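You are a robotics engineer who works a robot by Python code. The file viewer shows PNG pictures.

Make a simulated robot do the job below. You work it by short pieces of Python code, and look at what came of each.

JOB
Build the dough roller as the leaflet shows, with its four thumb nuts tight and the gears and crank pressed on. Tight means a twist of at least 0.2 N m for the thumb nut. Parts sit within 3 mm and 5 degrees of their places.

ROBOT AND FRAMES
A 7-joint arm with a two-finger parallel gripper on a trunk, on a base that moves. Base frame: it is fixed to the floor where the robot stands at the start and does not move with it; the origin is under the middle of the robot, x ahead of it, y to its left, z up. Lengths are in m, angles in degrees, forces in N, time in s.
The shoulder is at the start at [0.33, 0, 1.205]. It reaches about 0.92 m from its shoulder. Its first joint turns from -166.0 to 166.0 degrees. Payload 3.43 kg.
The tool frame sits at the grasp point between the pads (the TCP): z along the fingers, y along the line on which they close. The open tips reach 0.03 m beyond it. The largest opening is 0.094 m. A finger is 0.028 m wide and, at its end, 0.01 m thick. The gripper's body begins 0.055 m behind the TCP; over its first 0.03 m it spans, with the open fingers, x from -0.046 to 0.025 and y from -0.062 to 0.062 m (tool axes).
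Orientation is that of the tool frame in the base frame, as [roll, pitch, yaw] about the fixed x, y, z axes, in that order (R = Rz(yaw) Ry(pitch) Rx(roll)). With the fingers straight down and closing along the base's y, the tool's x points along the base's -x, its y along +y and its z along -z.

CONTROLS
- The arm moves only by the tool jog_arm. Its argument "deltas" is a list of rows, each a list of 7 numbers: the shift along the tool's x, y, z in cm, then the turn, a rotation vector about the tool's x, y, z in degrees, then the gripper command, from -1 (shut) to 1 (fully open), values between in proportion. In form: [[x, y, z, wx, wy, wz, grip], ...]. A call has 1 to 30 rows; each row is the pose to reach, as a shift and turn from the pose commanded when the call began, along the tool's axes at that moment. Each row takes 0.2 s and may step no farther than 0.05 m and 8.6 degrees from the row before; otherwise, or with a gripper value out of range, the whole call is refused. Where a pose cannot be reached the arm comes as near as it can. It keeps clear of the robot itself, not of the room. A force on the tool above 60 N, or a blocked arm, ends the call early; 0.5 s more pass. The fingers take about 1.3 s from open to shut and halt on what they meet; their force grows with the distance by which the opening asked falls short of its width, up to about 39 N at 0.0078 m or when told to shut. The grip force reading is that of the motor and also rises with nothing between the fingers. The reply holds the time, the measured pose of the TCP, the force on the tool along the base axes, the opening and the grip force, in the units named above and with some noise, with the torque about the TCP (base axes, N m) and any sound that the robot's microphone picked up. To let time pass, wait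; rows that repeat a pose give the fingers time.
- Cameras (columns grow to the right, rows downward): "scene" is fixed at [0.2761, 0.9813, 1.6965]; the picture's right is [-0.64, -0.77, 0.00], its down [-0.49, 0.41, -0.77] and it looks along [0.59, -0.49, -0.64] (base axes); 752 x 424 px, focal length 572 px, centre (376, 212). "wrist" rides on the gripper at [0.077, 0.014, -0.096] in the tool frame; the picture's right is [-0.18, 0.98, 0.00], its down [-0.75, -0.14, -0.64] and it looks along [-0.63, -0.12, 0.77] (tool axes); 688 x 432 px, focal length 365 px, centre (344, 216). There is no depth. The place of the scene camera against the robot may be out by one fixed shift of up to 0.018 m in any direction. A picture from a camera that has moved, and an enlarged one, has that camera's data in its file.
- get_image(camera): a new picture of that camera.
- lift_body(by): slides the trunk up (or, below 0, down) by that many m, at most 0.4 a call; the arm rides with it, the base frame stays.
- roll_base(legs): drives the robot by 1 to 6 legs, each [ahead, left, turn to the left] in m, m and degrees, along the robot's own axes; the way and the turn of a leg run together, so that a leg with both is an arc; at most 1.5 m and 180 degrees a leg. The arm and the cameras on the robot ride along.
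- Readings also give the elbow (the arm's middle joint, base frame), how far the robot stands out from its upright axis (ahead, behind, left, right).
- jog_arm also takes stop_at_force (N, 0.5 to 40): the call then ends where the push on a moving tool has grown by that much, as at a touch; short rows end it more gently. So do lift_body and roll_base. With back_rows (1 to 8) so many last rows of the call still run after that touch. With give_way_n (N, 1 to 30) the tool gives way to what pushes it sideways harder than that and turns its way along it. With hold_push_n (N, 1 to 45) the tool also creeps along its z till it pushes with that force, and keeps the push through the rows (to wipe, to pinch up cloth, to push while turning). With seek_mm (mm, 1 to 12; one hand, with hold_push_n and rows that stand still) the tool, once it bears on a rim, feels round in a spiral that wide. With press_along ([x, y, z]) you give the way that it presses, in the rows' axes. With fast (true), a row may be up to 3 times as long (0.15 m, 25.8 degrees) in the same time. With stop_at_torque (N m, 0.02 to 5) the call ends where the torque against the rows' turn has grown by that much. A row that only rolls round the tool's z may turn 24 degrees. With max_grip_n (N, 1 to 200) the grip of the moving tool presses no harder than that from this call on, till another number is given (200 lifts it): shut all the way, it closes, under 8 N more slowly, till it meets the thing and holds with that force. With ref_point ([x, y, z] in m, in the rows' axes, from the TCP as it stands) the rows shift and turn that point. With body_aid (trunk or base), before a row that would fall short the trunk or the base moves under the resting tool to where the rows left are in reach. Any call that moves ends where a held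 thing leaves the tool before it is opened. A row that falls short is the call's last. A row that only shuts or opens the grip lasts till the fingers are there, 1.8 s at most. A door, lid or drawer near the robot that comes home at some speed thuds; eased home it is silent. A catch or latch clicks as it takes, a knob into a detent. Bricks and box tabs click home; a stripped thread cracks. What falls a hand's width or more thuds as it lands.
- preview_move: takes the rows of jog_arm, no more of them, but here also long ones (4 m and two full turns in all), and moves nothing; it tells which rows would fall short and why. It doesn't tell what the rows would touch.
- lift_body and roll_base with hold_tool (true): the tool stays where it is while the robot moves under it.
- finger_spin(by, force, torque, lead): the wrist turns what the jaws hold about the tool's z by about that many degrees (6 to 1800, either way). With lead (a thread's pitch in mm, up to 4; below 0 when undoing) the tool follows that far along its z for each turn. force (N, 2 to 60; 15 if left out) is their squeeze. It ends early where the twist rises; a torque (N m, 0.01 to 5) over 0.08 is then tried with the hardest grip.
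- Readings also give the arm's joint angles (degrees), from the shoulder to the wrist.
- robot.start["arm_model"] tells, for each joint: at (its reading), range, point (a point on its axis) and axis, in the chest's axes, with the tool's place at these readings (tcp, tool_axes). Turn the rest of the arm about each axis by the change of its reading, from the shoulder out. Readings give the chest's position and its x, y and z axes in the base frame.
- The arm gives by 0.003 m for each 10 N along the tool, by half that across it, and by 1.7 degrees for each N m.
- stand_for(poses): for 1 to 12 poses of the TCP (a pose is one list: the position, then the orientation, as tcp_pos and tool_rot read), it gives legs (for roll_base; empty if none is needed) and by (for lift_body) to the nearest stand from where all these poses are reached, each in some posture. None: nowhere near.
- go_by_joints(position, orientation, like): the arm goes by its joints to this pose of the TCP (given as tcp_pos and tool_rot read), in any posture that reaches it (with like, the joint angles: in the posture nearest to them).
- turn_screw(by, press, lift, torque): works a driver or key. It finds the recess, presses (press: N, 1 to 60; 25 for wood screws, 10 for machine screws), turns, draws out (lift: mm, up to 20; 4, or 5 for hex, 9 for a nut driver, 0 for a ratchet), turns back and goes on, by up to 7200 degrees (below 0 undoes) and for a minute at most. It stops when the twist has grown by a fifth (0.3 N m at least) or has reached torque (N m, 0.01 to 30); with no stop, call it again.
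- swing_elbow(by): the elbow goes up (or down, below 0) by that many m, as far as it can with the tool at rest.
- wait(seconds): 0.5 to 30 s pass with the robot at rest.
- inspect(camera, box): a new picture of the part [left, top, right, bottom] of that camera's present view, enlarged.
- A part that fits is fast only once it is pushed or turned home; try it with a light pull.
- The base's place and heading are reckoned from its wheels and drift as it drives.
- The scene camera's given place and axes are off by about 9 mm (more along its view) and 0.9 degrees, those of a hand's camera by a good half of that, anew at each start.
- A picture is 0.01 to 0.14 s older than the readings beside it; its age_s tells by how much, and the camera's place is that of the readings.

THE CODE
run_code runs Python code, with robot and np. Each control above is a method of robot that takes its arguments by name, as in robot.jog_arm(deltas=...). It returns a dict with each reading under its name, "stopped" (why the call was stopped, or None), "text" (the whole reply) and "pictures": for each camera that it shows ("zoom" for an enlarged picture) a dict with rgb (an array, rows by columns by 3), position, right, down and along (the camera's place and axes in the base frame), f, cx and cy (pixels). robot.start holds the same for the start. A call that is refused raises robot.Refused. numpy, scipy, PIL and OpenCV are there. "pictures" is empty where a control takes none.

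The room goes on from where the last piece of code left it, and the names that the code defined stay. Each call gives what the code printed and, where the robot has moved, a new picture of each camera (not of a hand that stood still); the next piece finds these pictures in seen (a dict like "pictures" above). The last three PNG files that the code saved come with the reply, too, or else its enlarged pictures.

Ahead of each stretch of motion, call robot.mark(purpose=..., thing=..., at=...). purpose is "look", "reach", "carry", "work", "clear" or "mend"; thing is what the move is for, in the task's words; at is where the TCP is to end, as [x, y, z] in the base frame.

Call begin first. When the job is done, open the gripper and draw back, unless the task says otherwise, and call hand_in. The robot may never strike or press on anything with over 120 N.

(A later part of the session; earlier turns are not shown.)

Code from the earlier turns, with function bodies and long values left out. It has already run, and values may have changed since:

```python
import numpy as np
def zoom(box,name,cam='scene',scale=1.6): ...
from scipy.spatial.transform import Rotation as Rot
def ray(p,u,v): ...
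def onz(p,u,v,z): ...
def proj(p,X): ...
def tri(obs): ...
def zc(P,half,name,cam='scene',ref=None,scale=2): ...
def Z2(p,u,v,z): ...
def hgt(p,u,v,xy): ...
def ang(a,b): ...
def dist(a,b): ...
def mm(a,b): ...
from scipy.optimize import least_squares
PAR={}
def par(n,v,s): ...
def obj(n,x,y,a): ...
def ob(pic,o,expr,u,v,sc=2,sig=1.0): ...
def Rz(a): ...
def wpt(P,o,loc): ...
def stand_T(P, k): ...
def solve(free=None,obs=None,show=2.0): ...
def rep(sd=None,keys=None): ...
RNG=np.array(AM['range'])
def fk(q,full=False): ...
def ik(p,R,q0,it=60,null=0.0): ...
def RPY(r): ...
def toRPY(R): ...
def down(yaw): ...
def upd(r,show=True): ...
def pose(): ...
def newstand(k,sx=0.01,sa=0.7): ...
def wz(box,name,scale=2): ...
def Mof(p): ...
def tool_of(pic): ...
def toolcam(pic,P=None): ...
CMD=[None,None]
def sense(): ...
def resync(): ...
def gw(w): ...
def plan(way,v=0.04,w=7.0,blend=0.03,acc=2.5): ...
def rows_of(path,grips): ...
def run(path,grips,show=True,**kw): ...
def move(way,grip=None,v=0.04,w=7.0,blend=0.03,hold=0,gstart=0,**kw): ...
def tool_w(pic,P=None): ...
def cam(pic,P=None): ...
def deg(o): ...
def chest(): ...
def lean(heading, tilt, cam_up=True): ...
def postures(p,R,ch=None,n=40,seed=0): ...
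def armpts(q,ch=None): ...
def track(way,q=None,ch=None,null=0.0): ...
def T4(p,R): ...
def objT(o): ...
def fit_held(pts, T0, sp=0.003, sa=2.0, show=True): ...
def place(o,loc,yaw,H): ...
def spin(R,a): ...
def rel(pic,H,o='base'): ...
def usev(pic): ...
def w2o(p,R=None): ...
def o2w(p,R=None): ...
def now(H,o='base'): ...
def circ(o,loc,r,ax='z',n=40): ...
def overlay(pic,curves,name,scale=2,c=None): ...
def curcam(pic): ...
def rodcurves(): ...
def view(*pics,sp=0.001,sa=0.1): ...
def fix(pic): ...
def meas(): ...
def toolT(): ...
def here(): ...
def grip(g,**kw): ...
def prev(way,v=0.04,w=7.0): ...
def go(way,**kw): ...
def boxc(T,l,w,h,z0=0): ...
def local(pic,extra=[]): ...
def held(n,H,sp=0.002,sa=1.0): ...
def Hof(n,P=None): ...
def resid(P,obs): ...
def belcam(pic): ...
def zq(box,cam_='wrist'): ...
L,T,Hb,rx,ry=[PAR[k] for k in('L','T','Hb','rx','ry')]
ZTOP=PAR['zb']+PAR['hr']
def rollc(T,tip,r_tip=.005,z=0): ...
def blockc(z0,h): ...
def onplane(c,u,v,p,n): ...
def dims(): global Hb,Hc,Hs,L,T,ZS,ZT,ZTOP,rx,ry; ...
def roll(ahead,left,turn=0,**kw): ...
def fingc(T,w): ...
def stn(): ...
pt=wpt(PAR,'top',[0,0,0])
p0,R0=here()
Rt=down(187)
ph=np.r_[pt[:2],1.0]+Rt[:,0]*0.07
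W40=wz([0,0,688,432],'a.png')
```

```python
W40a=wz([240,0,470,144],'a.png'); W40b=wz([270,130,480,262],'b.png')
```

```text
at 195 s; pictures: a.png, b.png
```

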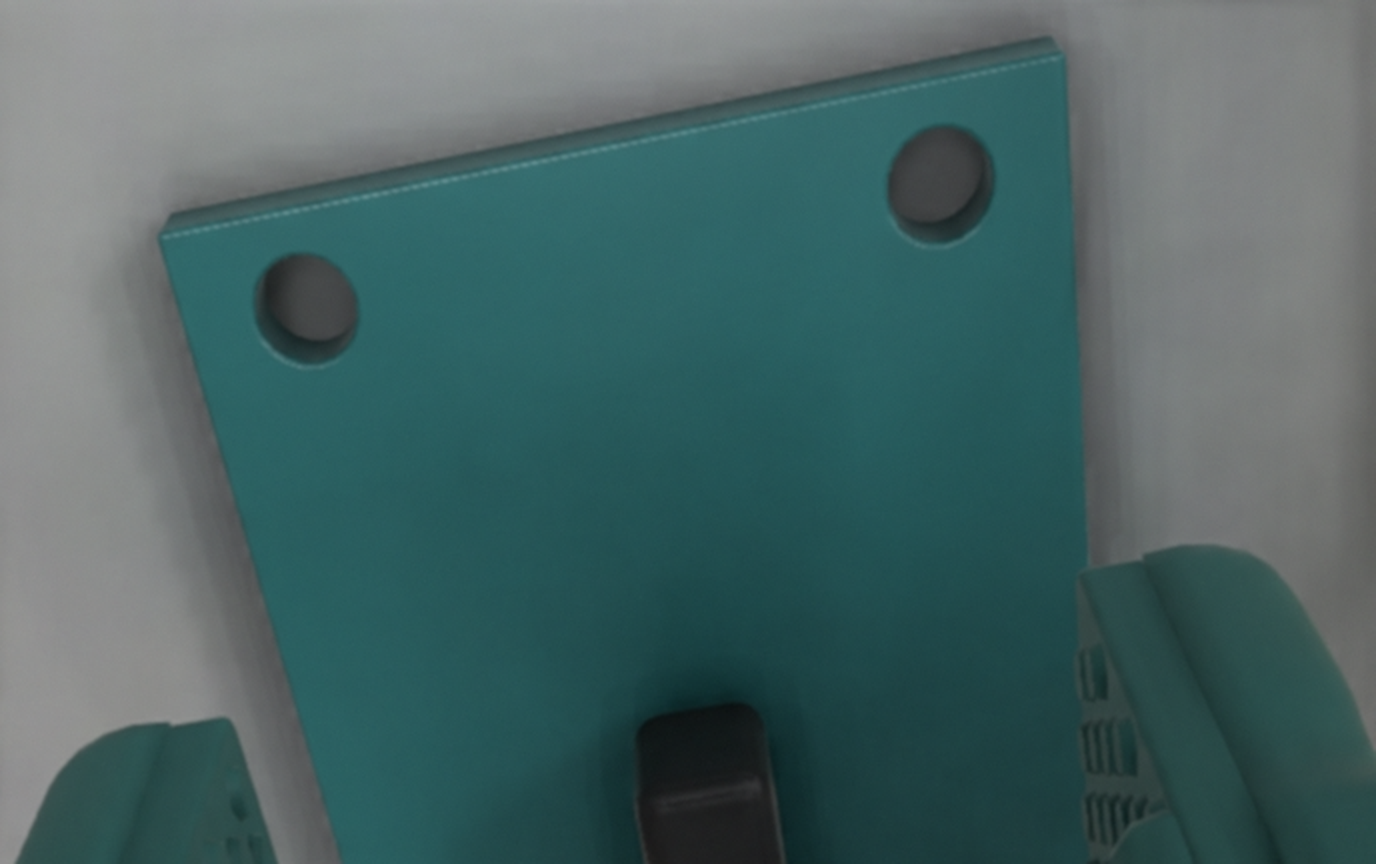

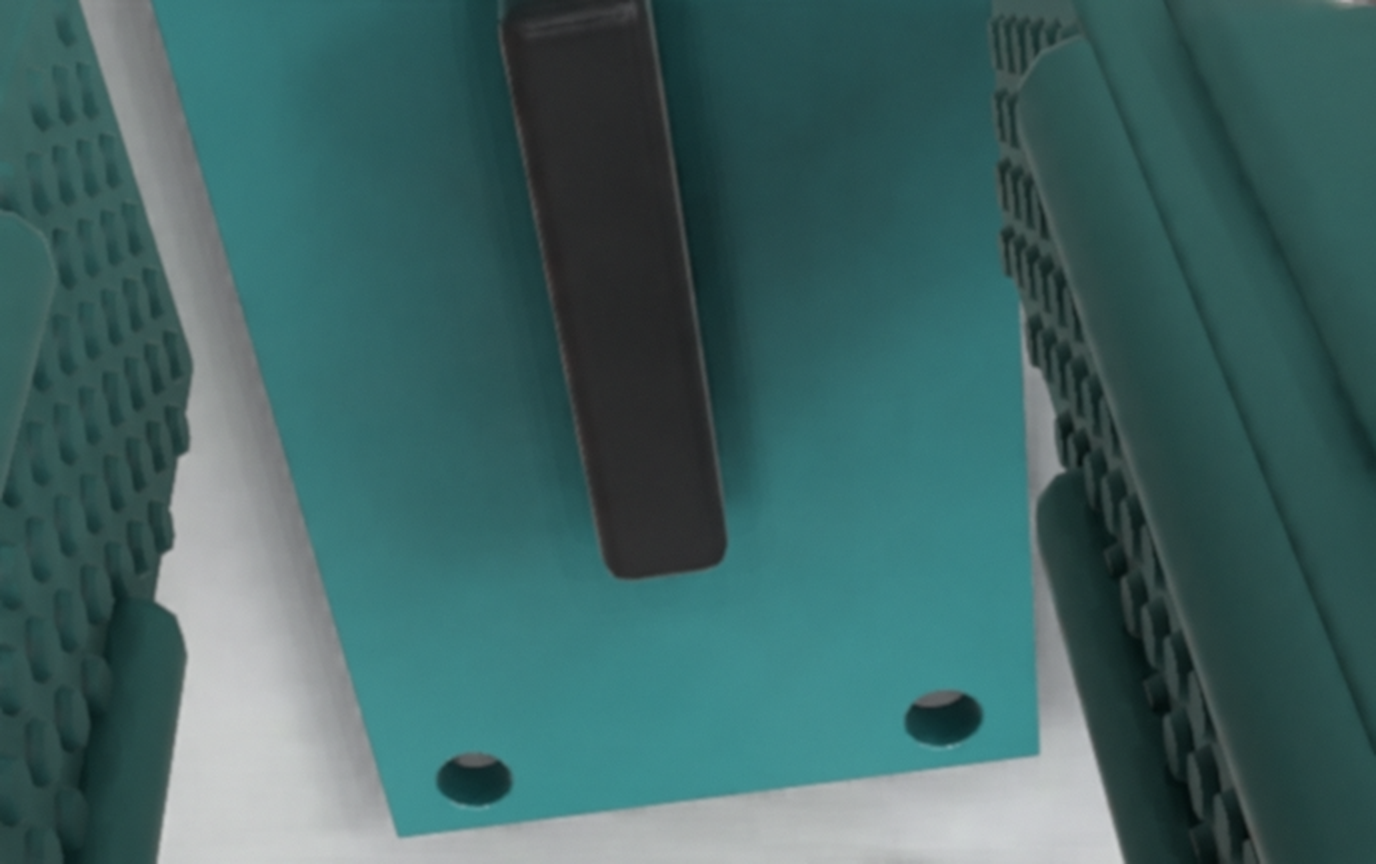

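```python
view(W40,W40a,W40b)
par('Wt',0.083,0.002); par('hl',0.035,0.005); par('hh',0.02,0.004); par('hw',0.006,0.002)
ob(W40a,'top','rx,-ry,Tt',307,310); ob(W40a,'top','-rx,-ry,Tt',941,185)
ob(W40a,'top','Wt/2,-Lt/2,Tt',159,237); ob(W40a,'top','-Wt/2,-Lt/2,Tt',1066,55)
ob(W40b,'top','rx,ry,Tt',474,780); ob(W40b,'top','-rx,ry,Tt',943,719)
ob(W40b,'top','Wt/2,Lt/2,Tt',398,837); ob(W40b,'top','-Wt/2,Lt/2,Tt',1040,755)
ob(W40a,'top','0,-hl,Tt',697,708); ob(W40a,'top','0,-hl+0.0006,Tt+hh-0.0006',706,794,sig=2); ob(W40b,'top','0,hl-0.0006,Tt+hh-0.0006',667,575,sig=2)
local(W40,extra=['top_x','top_y','top_a','Wt','hl','hh','Lt'])
rep(keys=['top','Wt','hl','hh','Lt','v%d_'%W40['view']])
fix(W40); print(here())
print(onz(cam(W40b),548/2,285/2,PAR['ZT']+PAR['Tt']+PAR['hh']-.001)-onz(cam(W40b),690/2,268/2,PAR['ZT']+PAR['Tt']+PAR['hh']-.001))
```

```text
rms 0.37 []
{'Lt': 177.4, 'top_x': 970.7, 'top_y': 499.5, 'top_a': np.float64(-82.96), 'v25_tx': 0.0, 'v25_rx': 0.1, 'v25_ty': -0.0, 'v25_ry': 0.7, 'v25_tz': -1.0, 'v25_rz': -0.0, 'Wt': 83.6, 'hl': 33.9, 'hh': 20.1}
(array([0.8986, 0.4928, 1.0026]), array([[-0.9923, -0.1236,  0.0018],
       [-0.1236,  0.9923,  0.0065],
       [-0.0025,  0.0062, -1.    ]]))
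[ 0.0012 -0.014   0.    ]
at 195 s; pictures: none, as the robot has not moved
```

```python
print('pump edge',onz(cam(W40),1312/2,365/2,0.975))
pt=wpt(PAR,'top',[0,0,0]); Rt=down(deg('top')+270)
zg=PAR['ZT']+PAR['Tt']+0.003+0.030
r=go([(np.r_[pt[:2],zg+0.045],Rt),(np.r_[pt[:2],zg+0.012],Rt)],v=0.025,blend=0.025,hold=2)
W41=wz([0,0,688,432],'a.png')
hc=boxc(objT('top'),0.014,0.068,0.02,PAR['Tt'])
topc=lambda T: boxc(T,PAR['Wt'],PAR['Lt'],PAR['Tt'])+[(circ(T,[sx*rx,sy*ry,PAR['Tt']],.0047),'yellow') for sx in(1,-1) for sy in(1,-1)]+boxc(T,0.014,0.068,0.02,PAR['Tt'])
overlay(W41,topc(objT('top')),'b.png',c=belcam(W41))
```

```text
pump edge [0.9197 0.6048 0.975 ]
t 197.3 p [0.9657, 0.4998, 0.9127] rot [-180.0, 0.1, -172.4] F [0.1, 0.1, -0.1] T [0.01, 0.04, 0.0] w 0.0449 gf 0.0 q [-84.4, 68.7, 106.5, 106.1, -64.7, -81.1, -34.4] elb [0.692, 0.6731, 1.1837]
['mean force: [0.29, -0.27, -0.23]', "joints allow a turn about the tool's z of: [120.0, -160.0]"]
  cam-tool [0.965  0.4991 0.9139] [-179.96    0.25 -172.28] err mm [-1.  -2.9 -1.1] deg [-0.   -0.21  0.13]
at 197 s; pictures: scene, wrist, a.png, b.png
```

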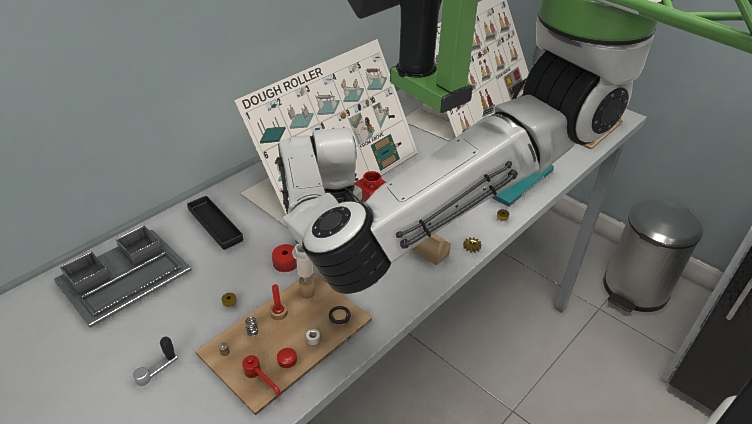

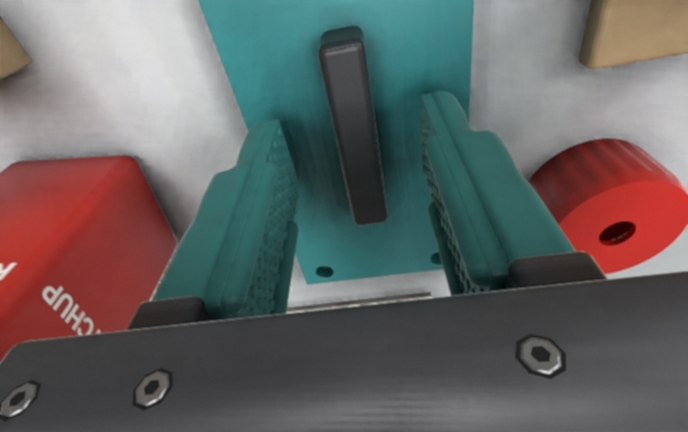

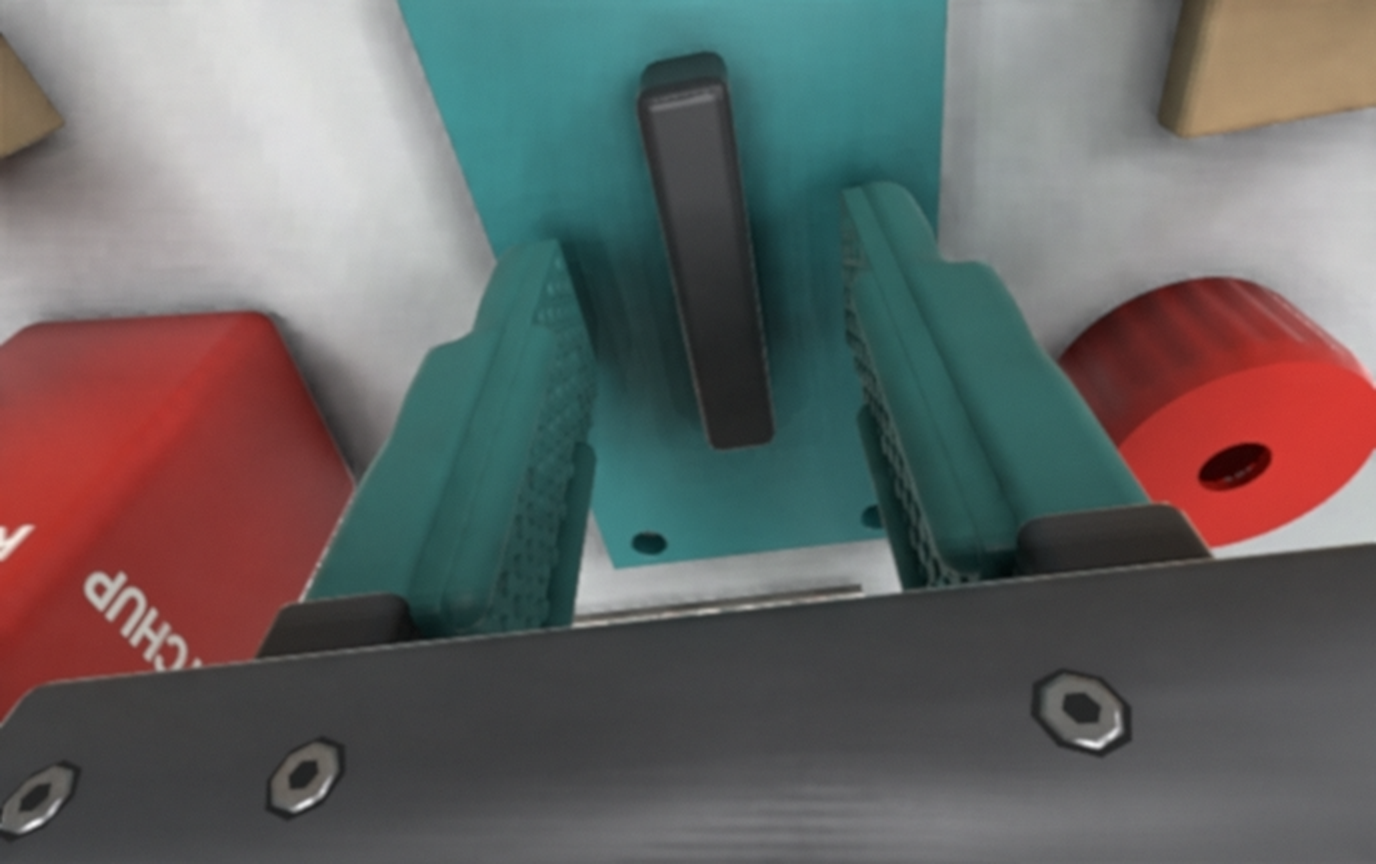

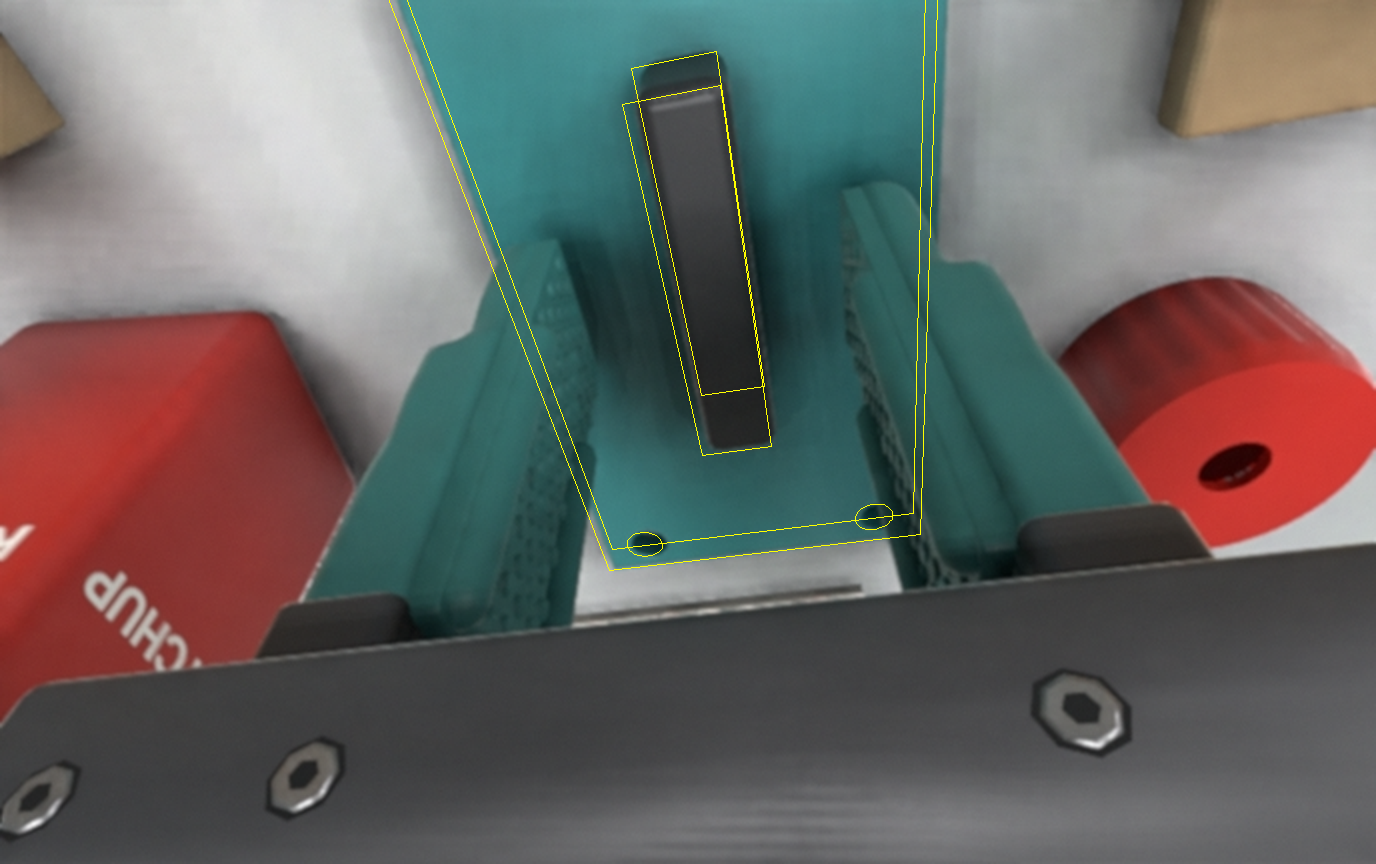

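```python
view(W41)
ob(W41,'top','rx,ry,Tt',649,543); ob(W41,'top','Wt/2,Lt/2,Tt',613,568)
ob(W41,'top','0,-hl,Tt',682,56); ob(W41,'top','0,-hl+0.0006,Tt+hh-0.0006',683,92,sig=2); ob(W41,'top','0,hl-0.0006,Tt+hh-0.0006',742,446,sig=1.5)
local(W41); fix(W41); print(here())
r=go([(np.r_[pt[:2],zg],Rt)],v=0.008,hold=1,stop_at_force=8)
r=grip(-1,max_grip_n=200)
W42=wz([0,0,688,432],'a.png')
overlay(W42,topc(objT('top')),'b.png',c=belcam(W42))
```

```text
rms 0.34 []
(array([0.9711, 0.4981, 0.9138]), array([[-0.9921, -0.125 ,  0.0043],
       [-0.125 ,  0.9922,  0.    ],
       [-0.0043, -0.0005, -1.    ]]))
t 198.5 p [0.9643, 0.5011, 0.9012] rot [180.0, -0.3, -172.3] F [-1.1, -0.2, -0.2] T [0.0, 0.02, -0.01] w 0.0449 gf 0.1 q [-84.4, 67.9, 107.2, 104.6, -64.1, -80.4, -33.6] elb [0.6915, 0.6707, 1.1809]
["joints allow a turn about the tool's z of: [130.0, -170.0]"]
  cam-tool [0.9657 0.5016 0.9018] [-179.95   -0.19 -172.37] err mm [ 1.2  1.1 -0.4] deg [-0.06  0.19  0.06]
t 199.7 p [0.9644, 0.5023, 0.9015] rot [-180.0, -0.5, -172.4] F [0.4, 0.5, 0.2] T [-0.12, 0.25, -0.06] w 0.0135 gf 38.5 q [-84.5, 67.9, 107.3, 104.7, -64.1, -80.4, -33.6] elb [0.6915, 0.6707, 1.1809]
['mean force: [0.02, -0.35, -0.11]', "joints allow a turn about the tool's z of: [130.0, -170.0]"]
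  cam-tool [0.9653 0.5011 0.9014] [-179.92   -0.21 -172.37] err mm [ 0.8  0.6 -0.7] deg [-0.09  0.2   0.06]
at 200 s; pictures: scene, wrist, a.png, b.png
```

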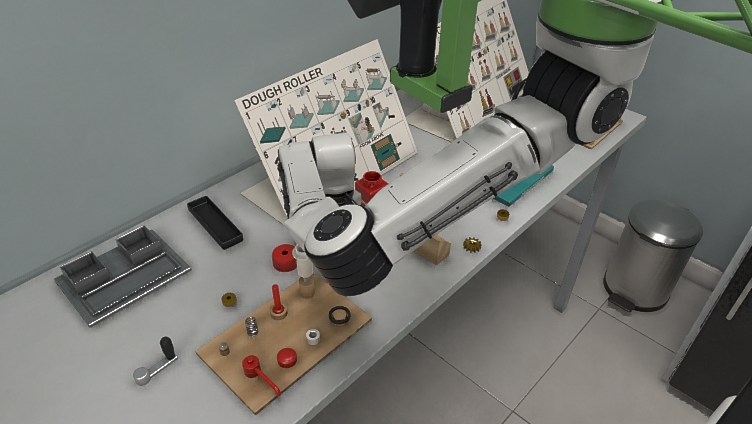

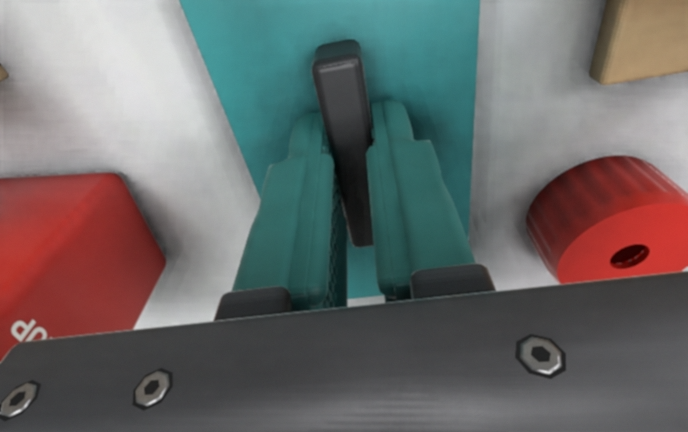

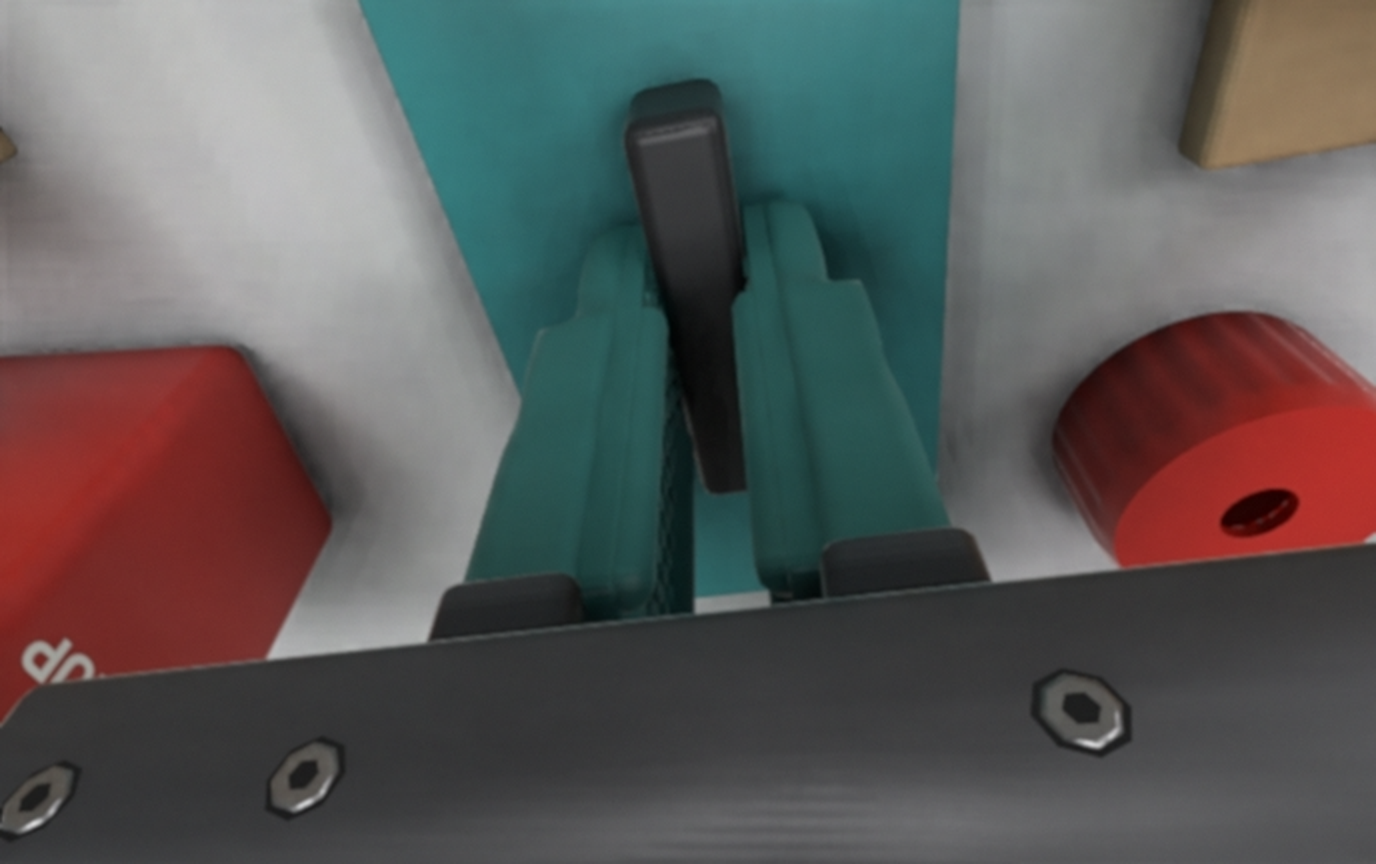

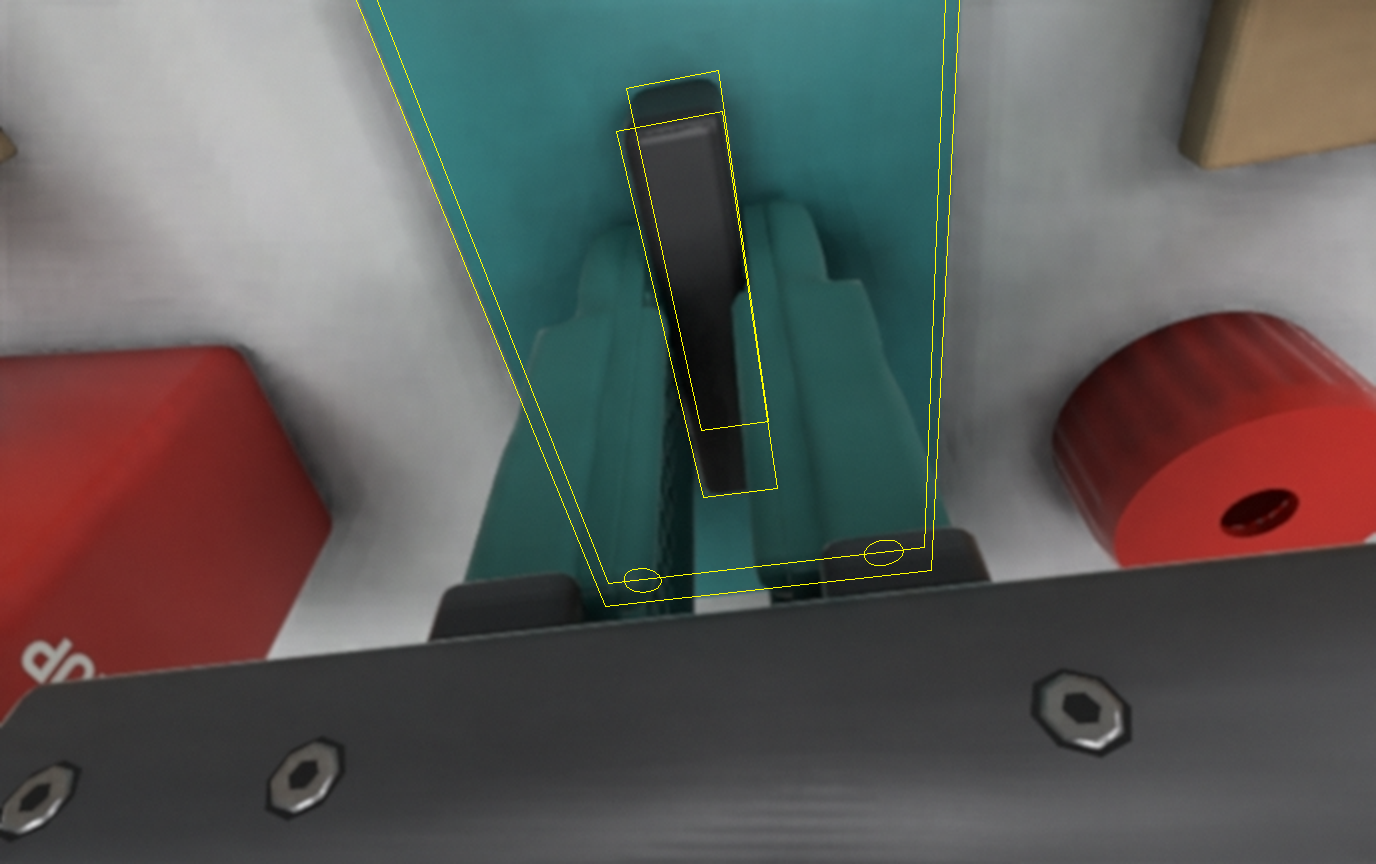

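```python
H0=np.linalg.inv(toolT())@objT('top'); print(H0.round(4))
p0,R0=here()
pp,Rp=place('base',[0,0,ZTOP+0.012],0,H0); print(pp,toRPY(Rp))
pp2,Rp2=place('base',[0,0,ZTOP+0.012],180,H0); print(pp2,toRPY(Rp2))
```

```text
[[ 0.     -1.      0.      0.    ]
 [-1.     -0.      0.      0.    ]
 [ 0.      0.     -1.      0.0404]
 [ 0.      0.      0.      1.    ]]
[0.9474 0.0175 1.0693] [-180.        0.      -82.9597]
[0.9474 0.0175 1.0693] [180.       0.      97.0403]
at 200 s; pictures: none, as the robot has not moved
```

```python
ph,Rp=place('base',[-0.038,0.065,ZTOP+0.015],180,H0)
robot.mark(purpose='carry',thing='top plate',at=[float(x) for x in place('base',[0,0,0.130],180,H0)[0]])
r=go([(p0+[0,0,0.04],R0),(np.r_[p0[:2],1.08],R0),(np.array([0.92,0.25,1.085]),down(118)),(ph,Rp)],v=0.033,w=7,blend=0.03,hold=3)
W43=wz([0,0,688,432],'a.png')
overlay(W43,topc(toolT()@H0)+rodcurves()+boxc(objT('base'),2*PAR['bx'],2*PAR['by'],PAR['zb']),'b.png',c=belcam(W43))
```

```text
t 205.0 p [0.8999, 0.0785, 1.0732] rot [-179.4, 0.1, 97.7] F [-0.5, -1.1, -3.1] T [0.0, 0.0, 0.0] w 0.0135 gf 38.9 q [-15.7, 79.8, 90.8, 115.1, -80.9, -93.2, -17.1] elb [0.9827, 0.398, 1.2612]
['mean force: [-0.09, -0.4, -3.34]', "joints allow a turn about the tool's z of: [190.0, -160.0]"]
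  cam-tool [0.9014 0.0758 1.0733] [-179.28    0.42   97.8 ] err mm [ 1.9 -2.   0.7] deg [-0.5   0.66  0.22]
at 205 s; pictures: scene, wrist, a.png, b.png
```

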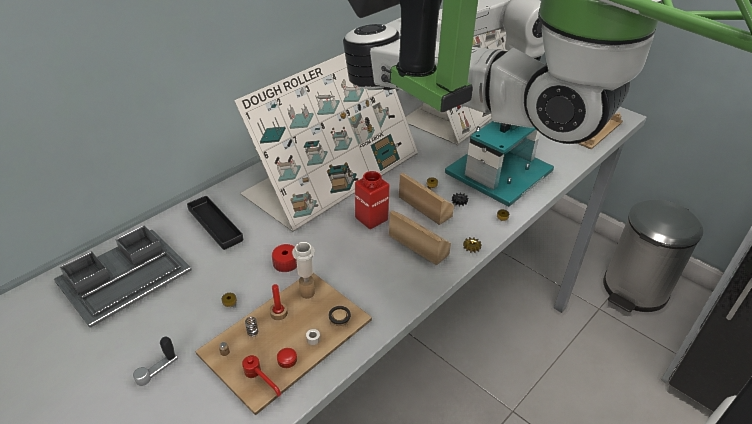

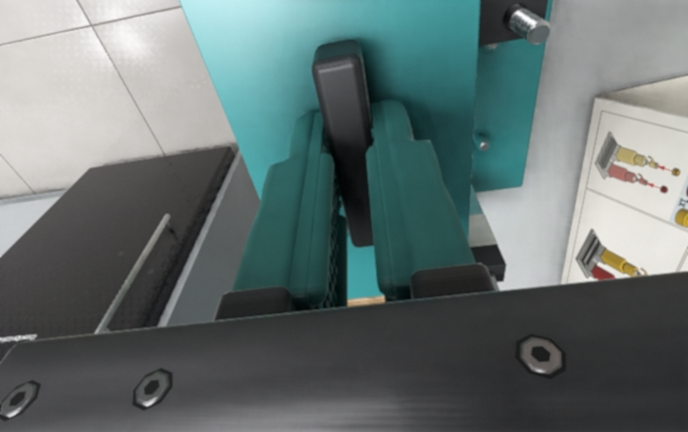

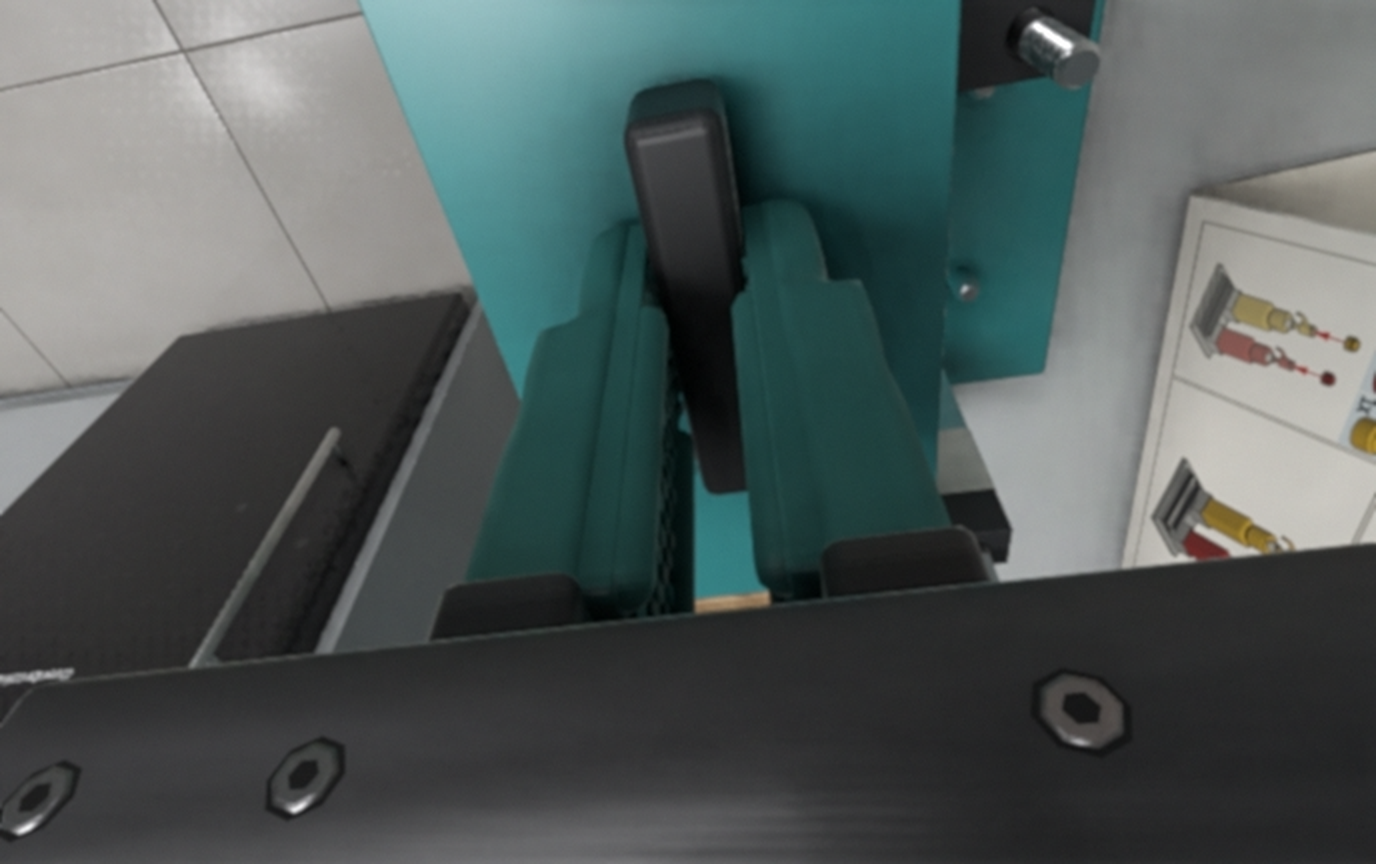

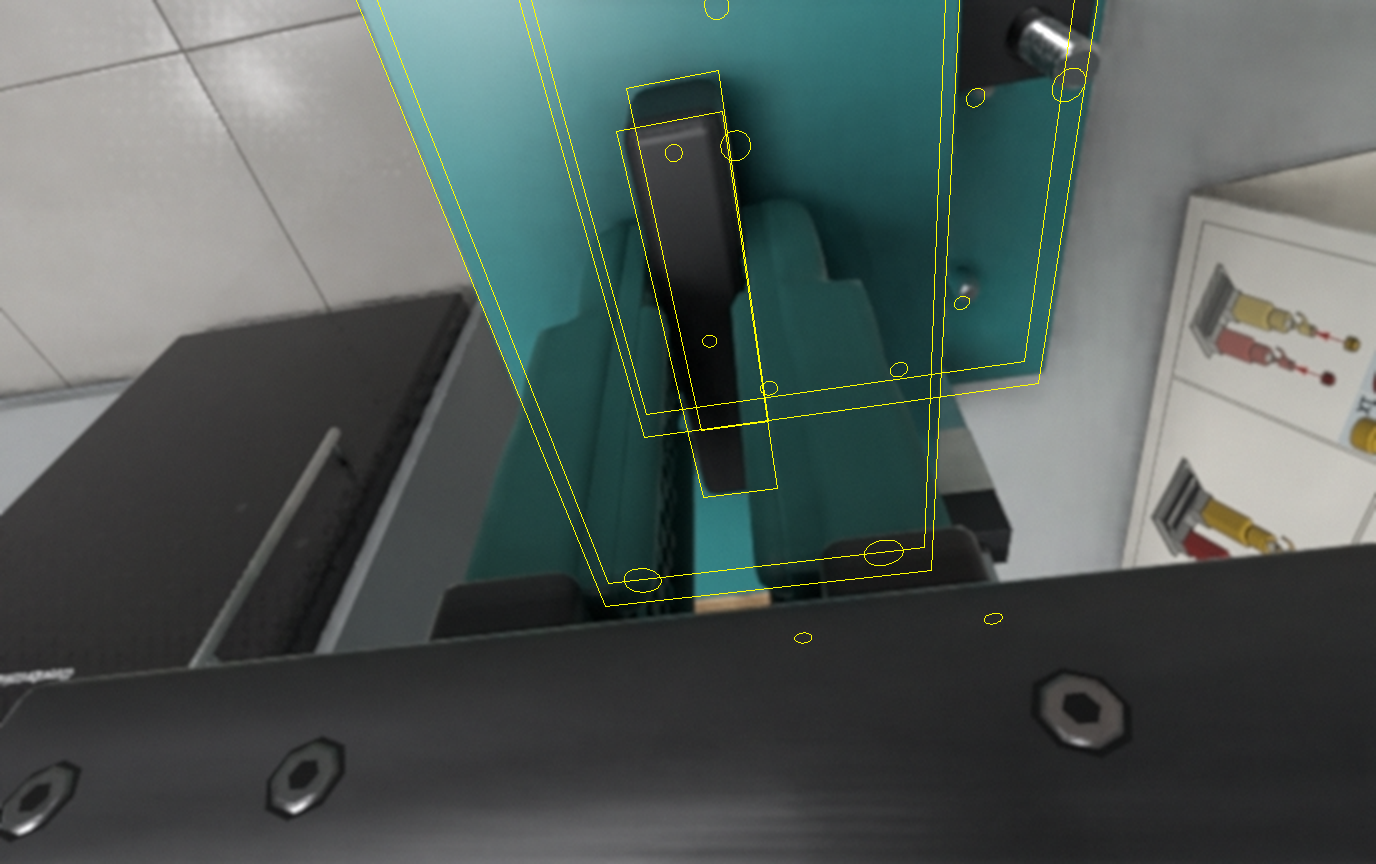

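```python
W43a=wz([420,0,650,144],'a.png'); W43b=wz([380,130,640,294],'b.png')
Z43=zoom([440,105,565,205],'c.png','scene',2)
```

```text
at 205 s; pictures: a.png, b.png, c.png
```

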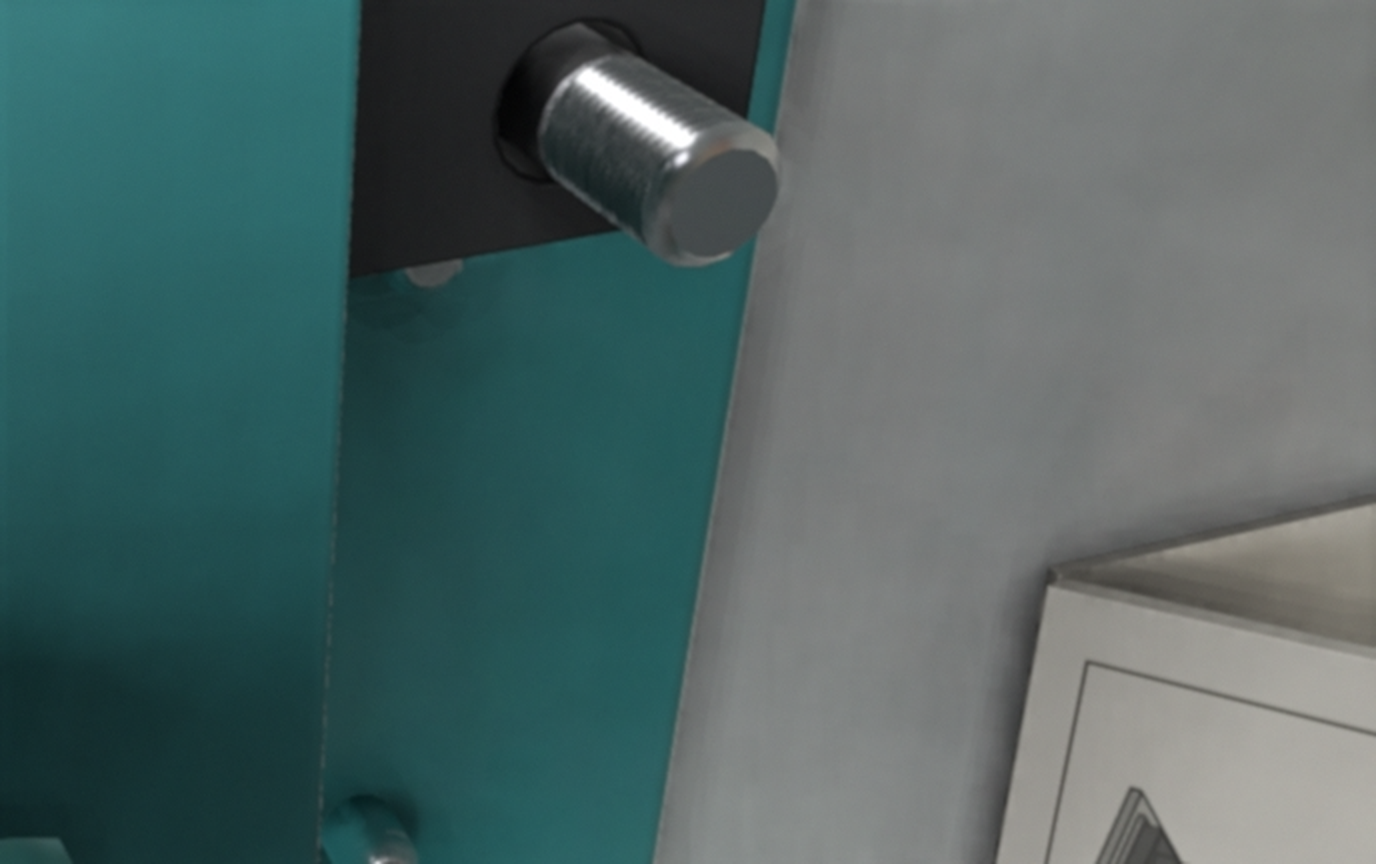

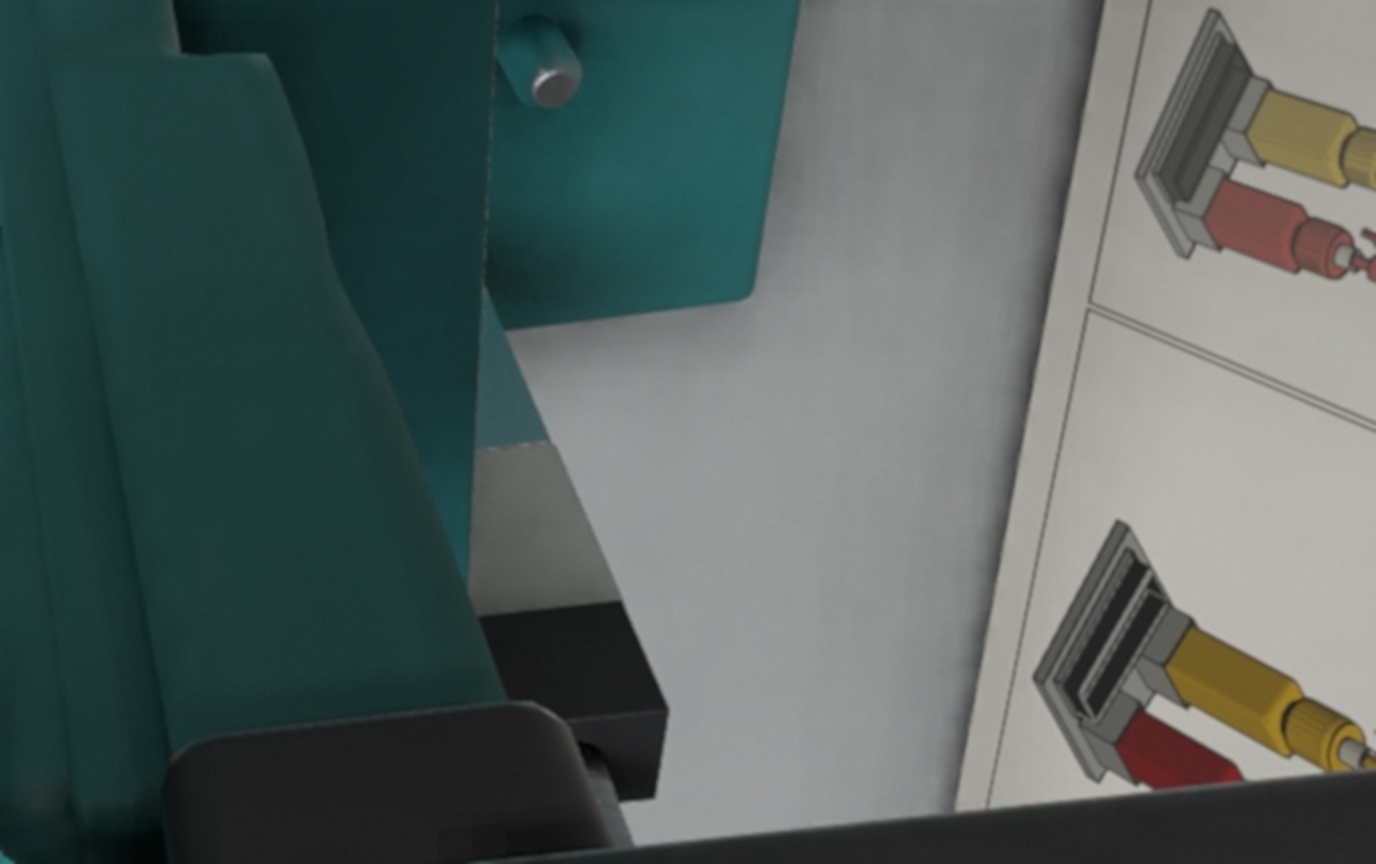

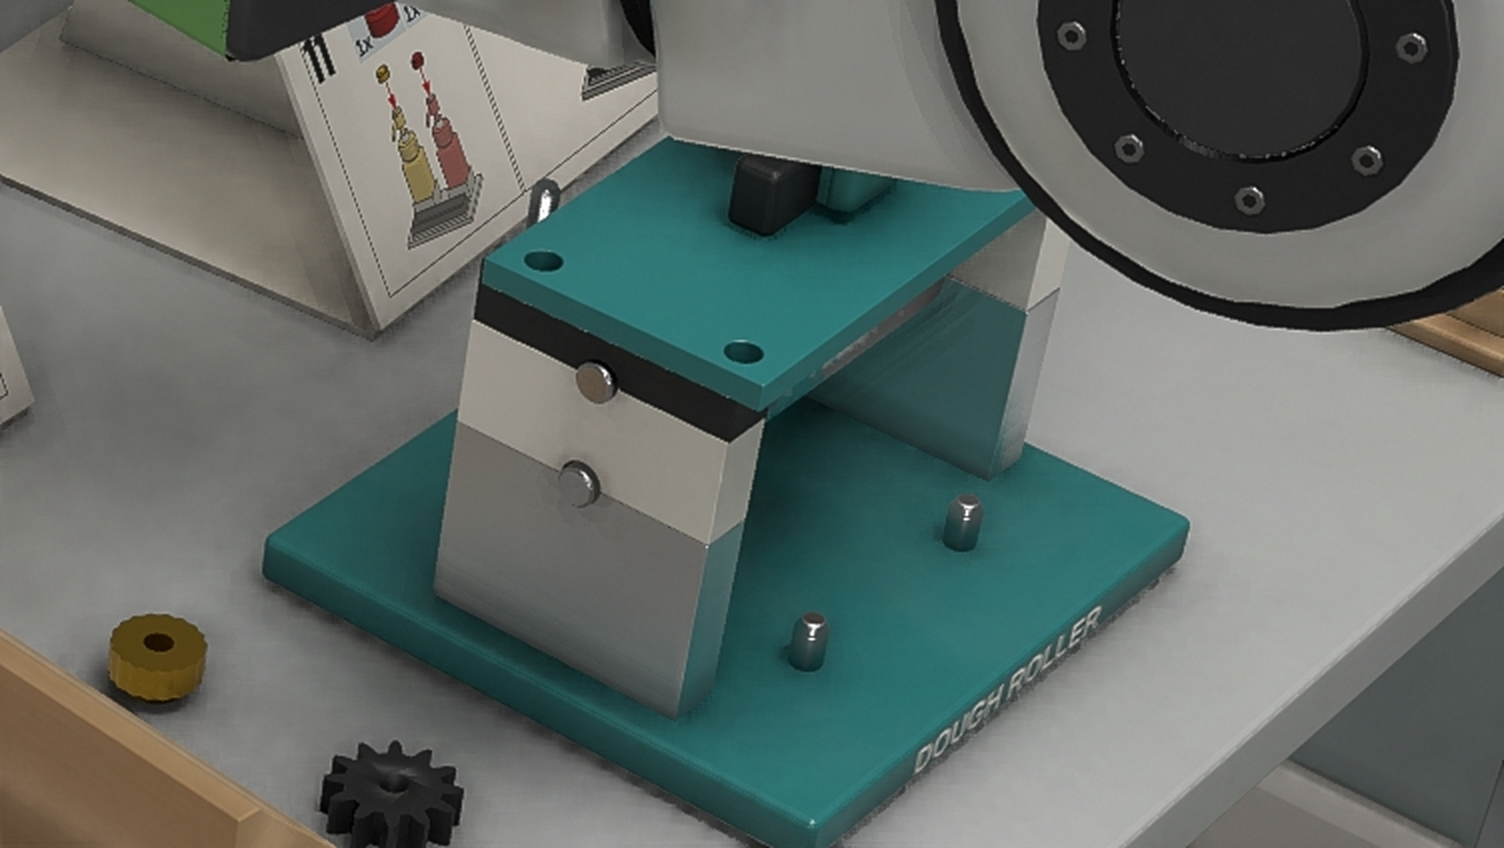

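```python
from scipy.ndimage import map_coordinates, gaussian_filter
def edgepts(pic,uv,nrm,rng=6,s=0.8):
    im=gaussian_filter(pic['rgb'].astype(float),(s,s,0)); out=[];st=[]
    t=np.arange(-rng,rng+.01,0.1)
    for p,n in zip(uv,nrm):
        q=p+t[:,None]*n
        pr=np.stack([map_coordinates(im[...,c],[q[:,1]-.5,q[:,0]-.5],order=3,mode='nearest') for c in range(3)],1)
        g=np.linalg.norm(np.gradient(pr,axis=0),axis=1)*10; i=g.argmax(); out.append(q[i]); st.append(g[i])
    return np.array(out),np.array(st)
def seg(pic,a,b,n=8,rng=4):
    a=np.array(a)/2;b=np.array(b)/2;d=(b-a)/np.linalg.norm(b-a);uv=a+(b-a)*np.linspace(0,1,n)[:,None]
    return edgepts(pic,uv,[np.array([-d[1],d[0]])]*n,rng)[0]
def linres(c,A,B,uv):
    a,b=proj(c,np.array([A,B]));d=(b-a)/np.linalg.norm(b-a); return (uv-a)@np.array([-d[1],d[0]])
view(W43,W43a,W43b,sp=0.003,sa=0.15)
ob(W43a,'base','rx,ry,%f'%ZTOP,724,202,sig=1); ob(W43b,'base','px,-py,zb+hp',551,87)
ob(W43b,'base','bx,-by,zb',753,298,sig=2)
ob(W43b,'base','L/2,-ry+T/2,zb+Hb+Hs+Hc',668,708,sig=3);ob(W43b,'base','L/2,-ry-T/2,zb+Hb+Hs+Hc',655,797,sig=3)
ob(W43a,'base','px,py,zb+hp',434,263,sig=2)
local(W43); rep(keys=['v%d_'%W43['view']])
eL=seg(W43,(368,15),(505,365)); eR=seg(W43,(958,20),(939,430)); eF=seg(W43,(702,598),(762,592),3,3)
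print(eL*2,eR*2,eF*2)
def mkH(x,T0): return T4(T0[:3,3]+x[:3],Rot.from_rotvec(x[3:6]).as_matrix()@T0[:3,:3])
def ap(T,l): return np.array(l)@T[:3,:3].T+T[:3,3]
Wt,Lt,Tt,hl,hh=[PAR[k] for k in('Wt','Lt','Tt','hl','hh')]
c=toolcam(W43)
def f(x):
    T=mkH(x,H0)
    return np.concatenate([linres(c,ap(T,[Wt/2,-.05,Tt]),ap(T,[Wt/2,.05,Tt]),eL)/.7,linres(c,ap(T,[-Wt/2,-.05,Tt]),ap(T,[-Wt/2,.05,Tt]),eR)/.7,linres(c,ap(T,[-.02,Lt/2,Tt]),ap(T,[.02,Lt/2,Tt]),eF)/.5,
      (proj(c,ap(T,[0,-hl,Tt]))-np.array([673,84])/2)/.7,(proj(c,ap(T,[0,-hl+.0006,Tt+hh-.0006]))-np.array([673,121])/2)/1.5,x[:3]/.002,x[3:]/np.radians(.4)])
s=least_squares(f,np.zeros(6),x_scale=.01); print(s.x[:3]*1000,np.degrees(s.x[3:]),s.fun.round(1)); HT=mkH(s.x,H0)
T=rel(W43,HT)
Tw=objT('base')@T
for l,uv in(([rx,-ry,Tt],(744,352)),([-rx,-ry,Tt],(544,261)),([Wt/2,-Lt/2,Tt],(763,387))): print(proj(cam(Z43),ap(Tw,l))*2,uv)
for l,uv in(([rx,ry,ZTOP],(547,186)),([-PAR['px'],PAR['py'],PAR['zb']+PAR['hp']],(814,618)),([-PAR['px'],-PAR['py'],PAR['zb']+PAR['hp']],(968,499))): print(proj(cam(Z43),wpt(PAR,'base',l))*2,uv)
```

```text
rms 0.85 []
{'v27_tx': -1.4, 'v27_rx': 0.2, 'v27_ty': 0.9, 'v27_ry': -2.8, 'v27_tz': 0.2, 'v27_rz': 0.6}
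[[366.5101  15.5832]
 [386.8265  65.2916]
 [404.163  116.1664]
 [424.8519 165.729 ]
 [445.3545 215.3645]
 [466.0434 264.9271]
 [485.8011 314.8542]
 [505.745  364.7084]] [[959.7981  20.0833]
 [956.6842  78.6362]
 [953.3706 137.1799]
 [947.8593 195.6217]
 [947.942  254.3227]
 [943.0301 312.7923]
 [940.5156 371.373 ]
 [938.4006 429.9722]] [[702.0796 598.796 ]
 [732.0597 595.597 ]
 [761.9801 591.801 ]]
[-0.4998 -0.0756  0.0648] [ 0.094  -0.4458  0.3113] [-0.7 -0.9  1.1  0.6  0.2 -0.3 -0.1 -0.  -0.5 -0.4 -0.2  1.5 -0.7  0.6  0.2 -0.5 -0.2 -0.2  0.3  0.5 -1.  -0.4  2.  -0.2 -0.   0.   0.2 -1.1  0.8]
part in base [-39.9  61.8 171.4] [  0.88  -0.65 179.93]
[741.5155 353.6706] (744, 352)
[542.1673 262.0842] (544, 261)
[761.8603 386.818 ] (763, 387)
[546.6303 184.8387] (547, 186)
[814.1312 618.1754] (814, 618)
[968.9843 499.236 ] (968, 499)
at 205 s; pictures: none, as the robot has not moved
```

```python
fix(W43)
r=go([place('base',[-0.008,0.014,ZTOP+0.013],180,HT),place('base',[0,0,ZTOP+0.005],180,HT)],v=0.018,blend=0.012,hold=2)
T=np.linalg.inv(objT('base'))@meas()@HT; print((T[:3,3]*1000).round(1),toRPY(T[:3,:3]).round(2))
Z44=zoom([455,105,545,165],'a.png','scene',2)
overlay(Z44,topc(toolT()@HT)+rodcurves(),'b.png')
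```

```text
t 206.9 p [0.9468, 0.0212, 1.0611] rot [179.7, -1.1, 97.7] F [0.2, 0.2, -3.5] T [-0.01, -0.02, -0.02] w 0.0135 gf 38.7 q [-7.3, 80.7, 90.7, 99.9, -80.6, -92.0, -10.3] elb [0.9887, 0.3438, 1.2687]
['mean force: [0.35, 0.08, -2.84]', "joints allow a turn about the tool's z of: [180.0, -170.0]"]
  cam-tool [0.9476 0.0202 1.0614] [179.64  -1.01  97.51] err mm [-1.   1.2 -0.7] deg [ 0.61 -0.35 -0.36]
[ -0.9   2.2 159.5] [ -0.6    0.39 179.73]
at 207 s; pictures: scene, wrist, a.png, b.png
```

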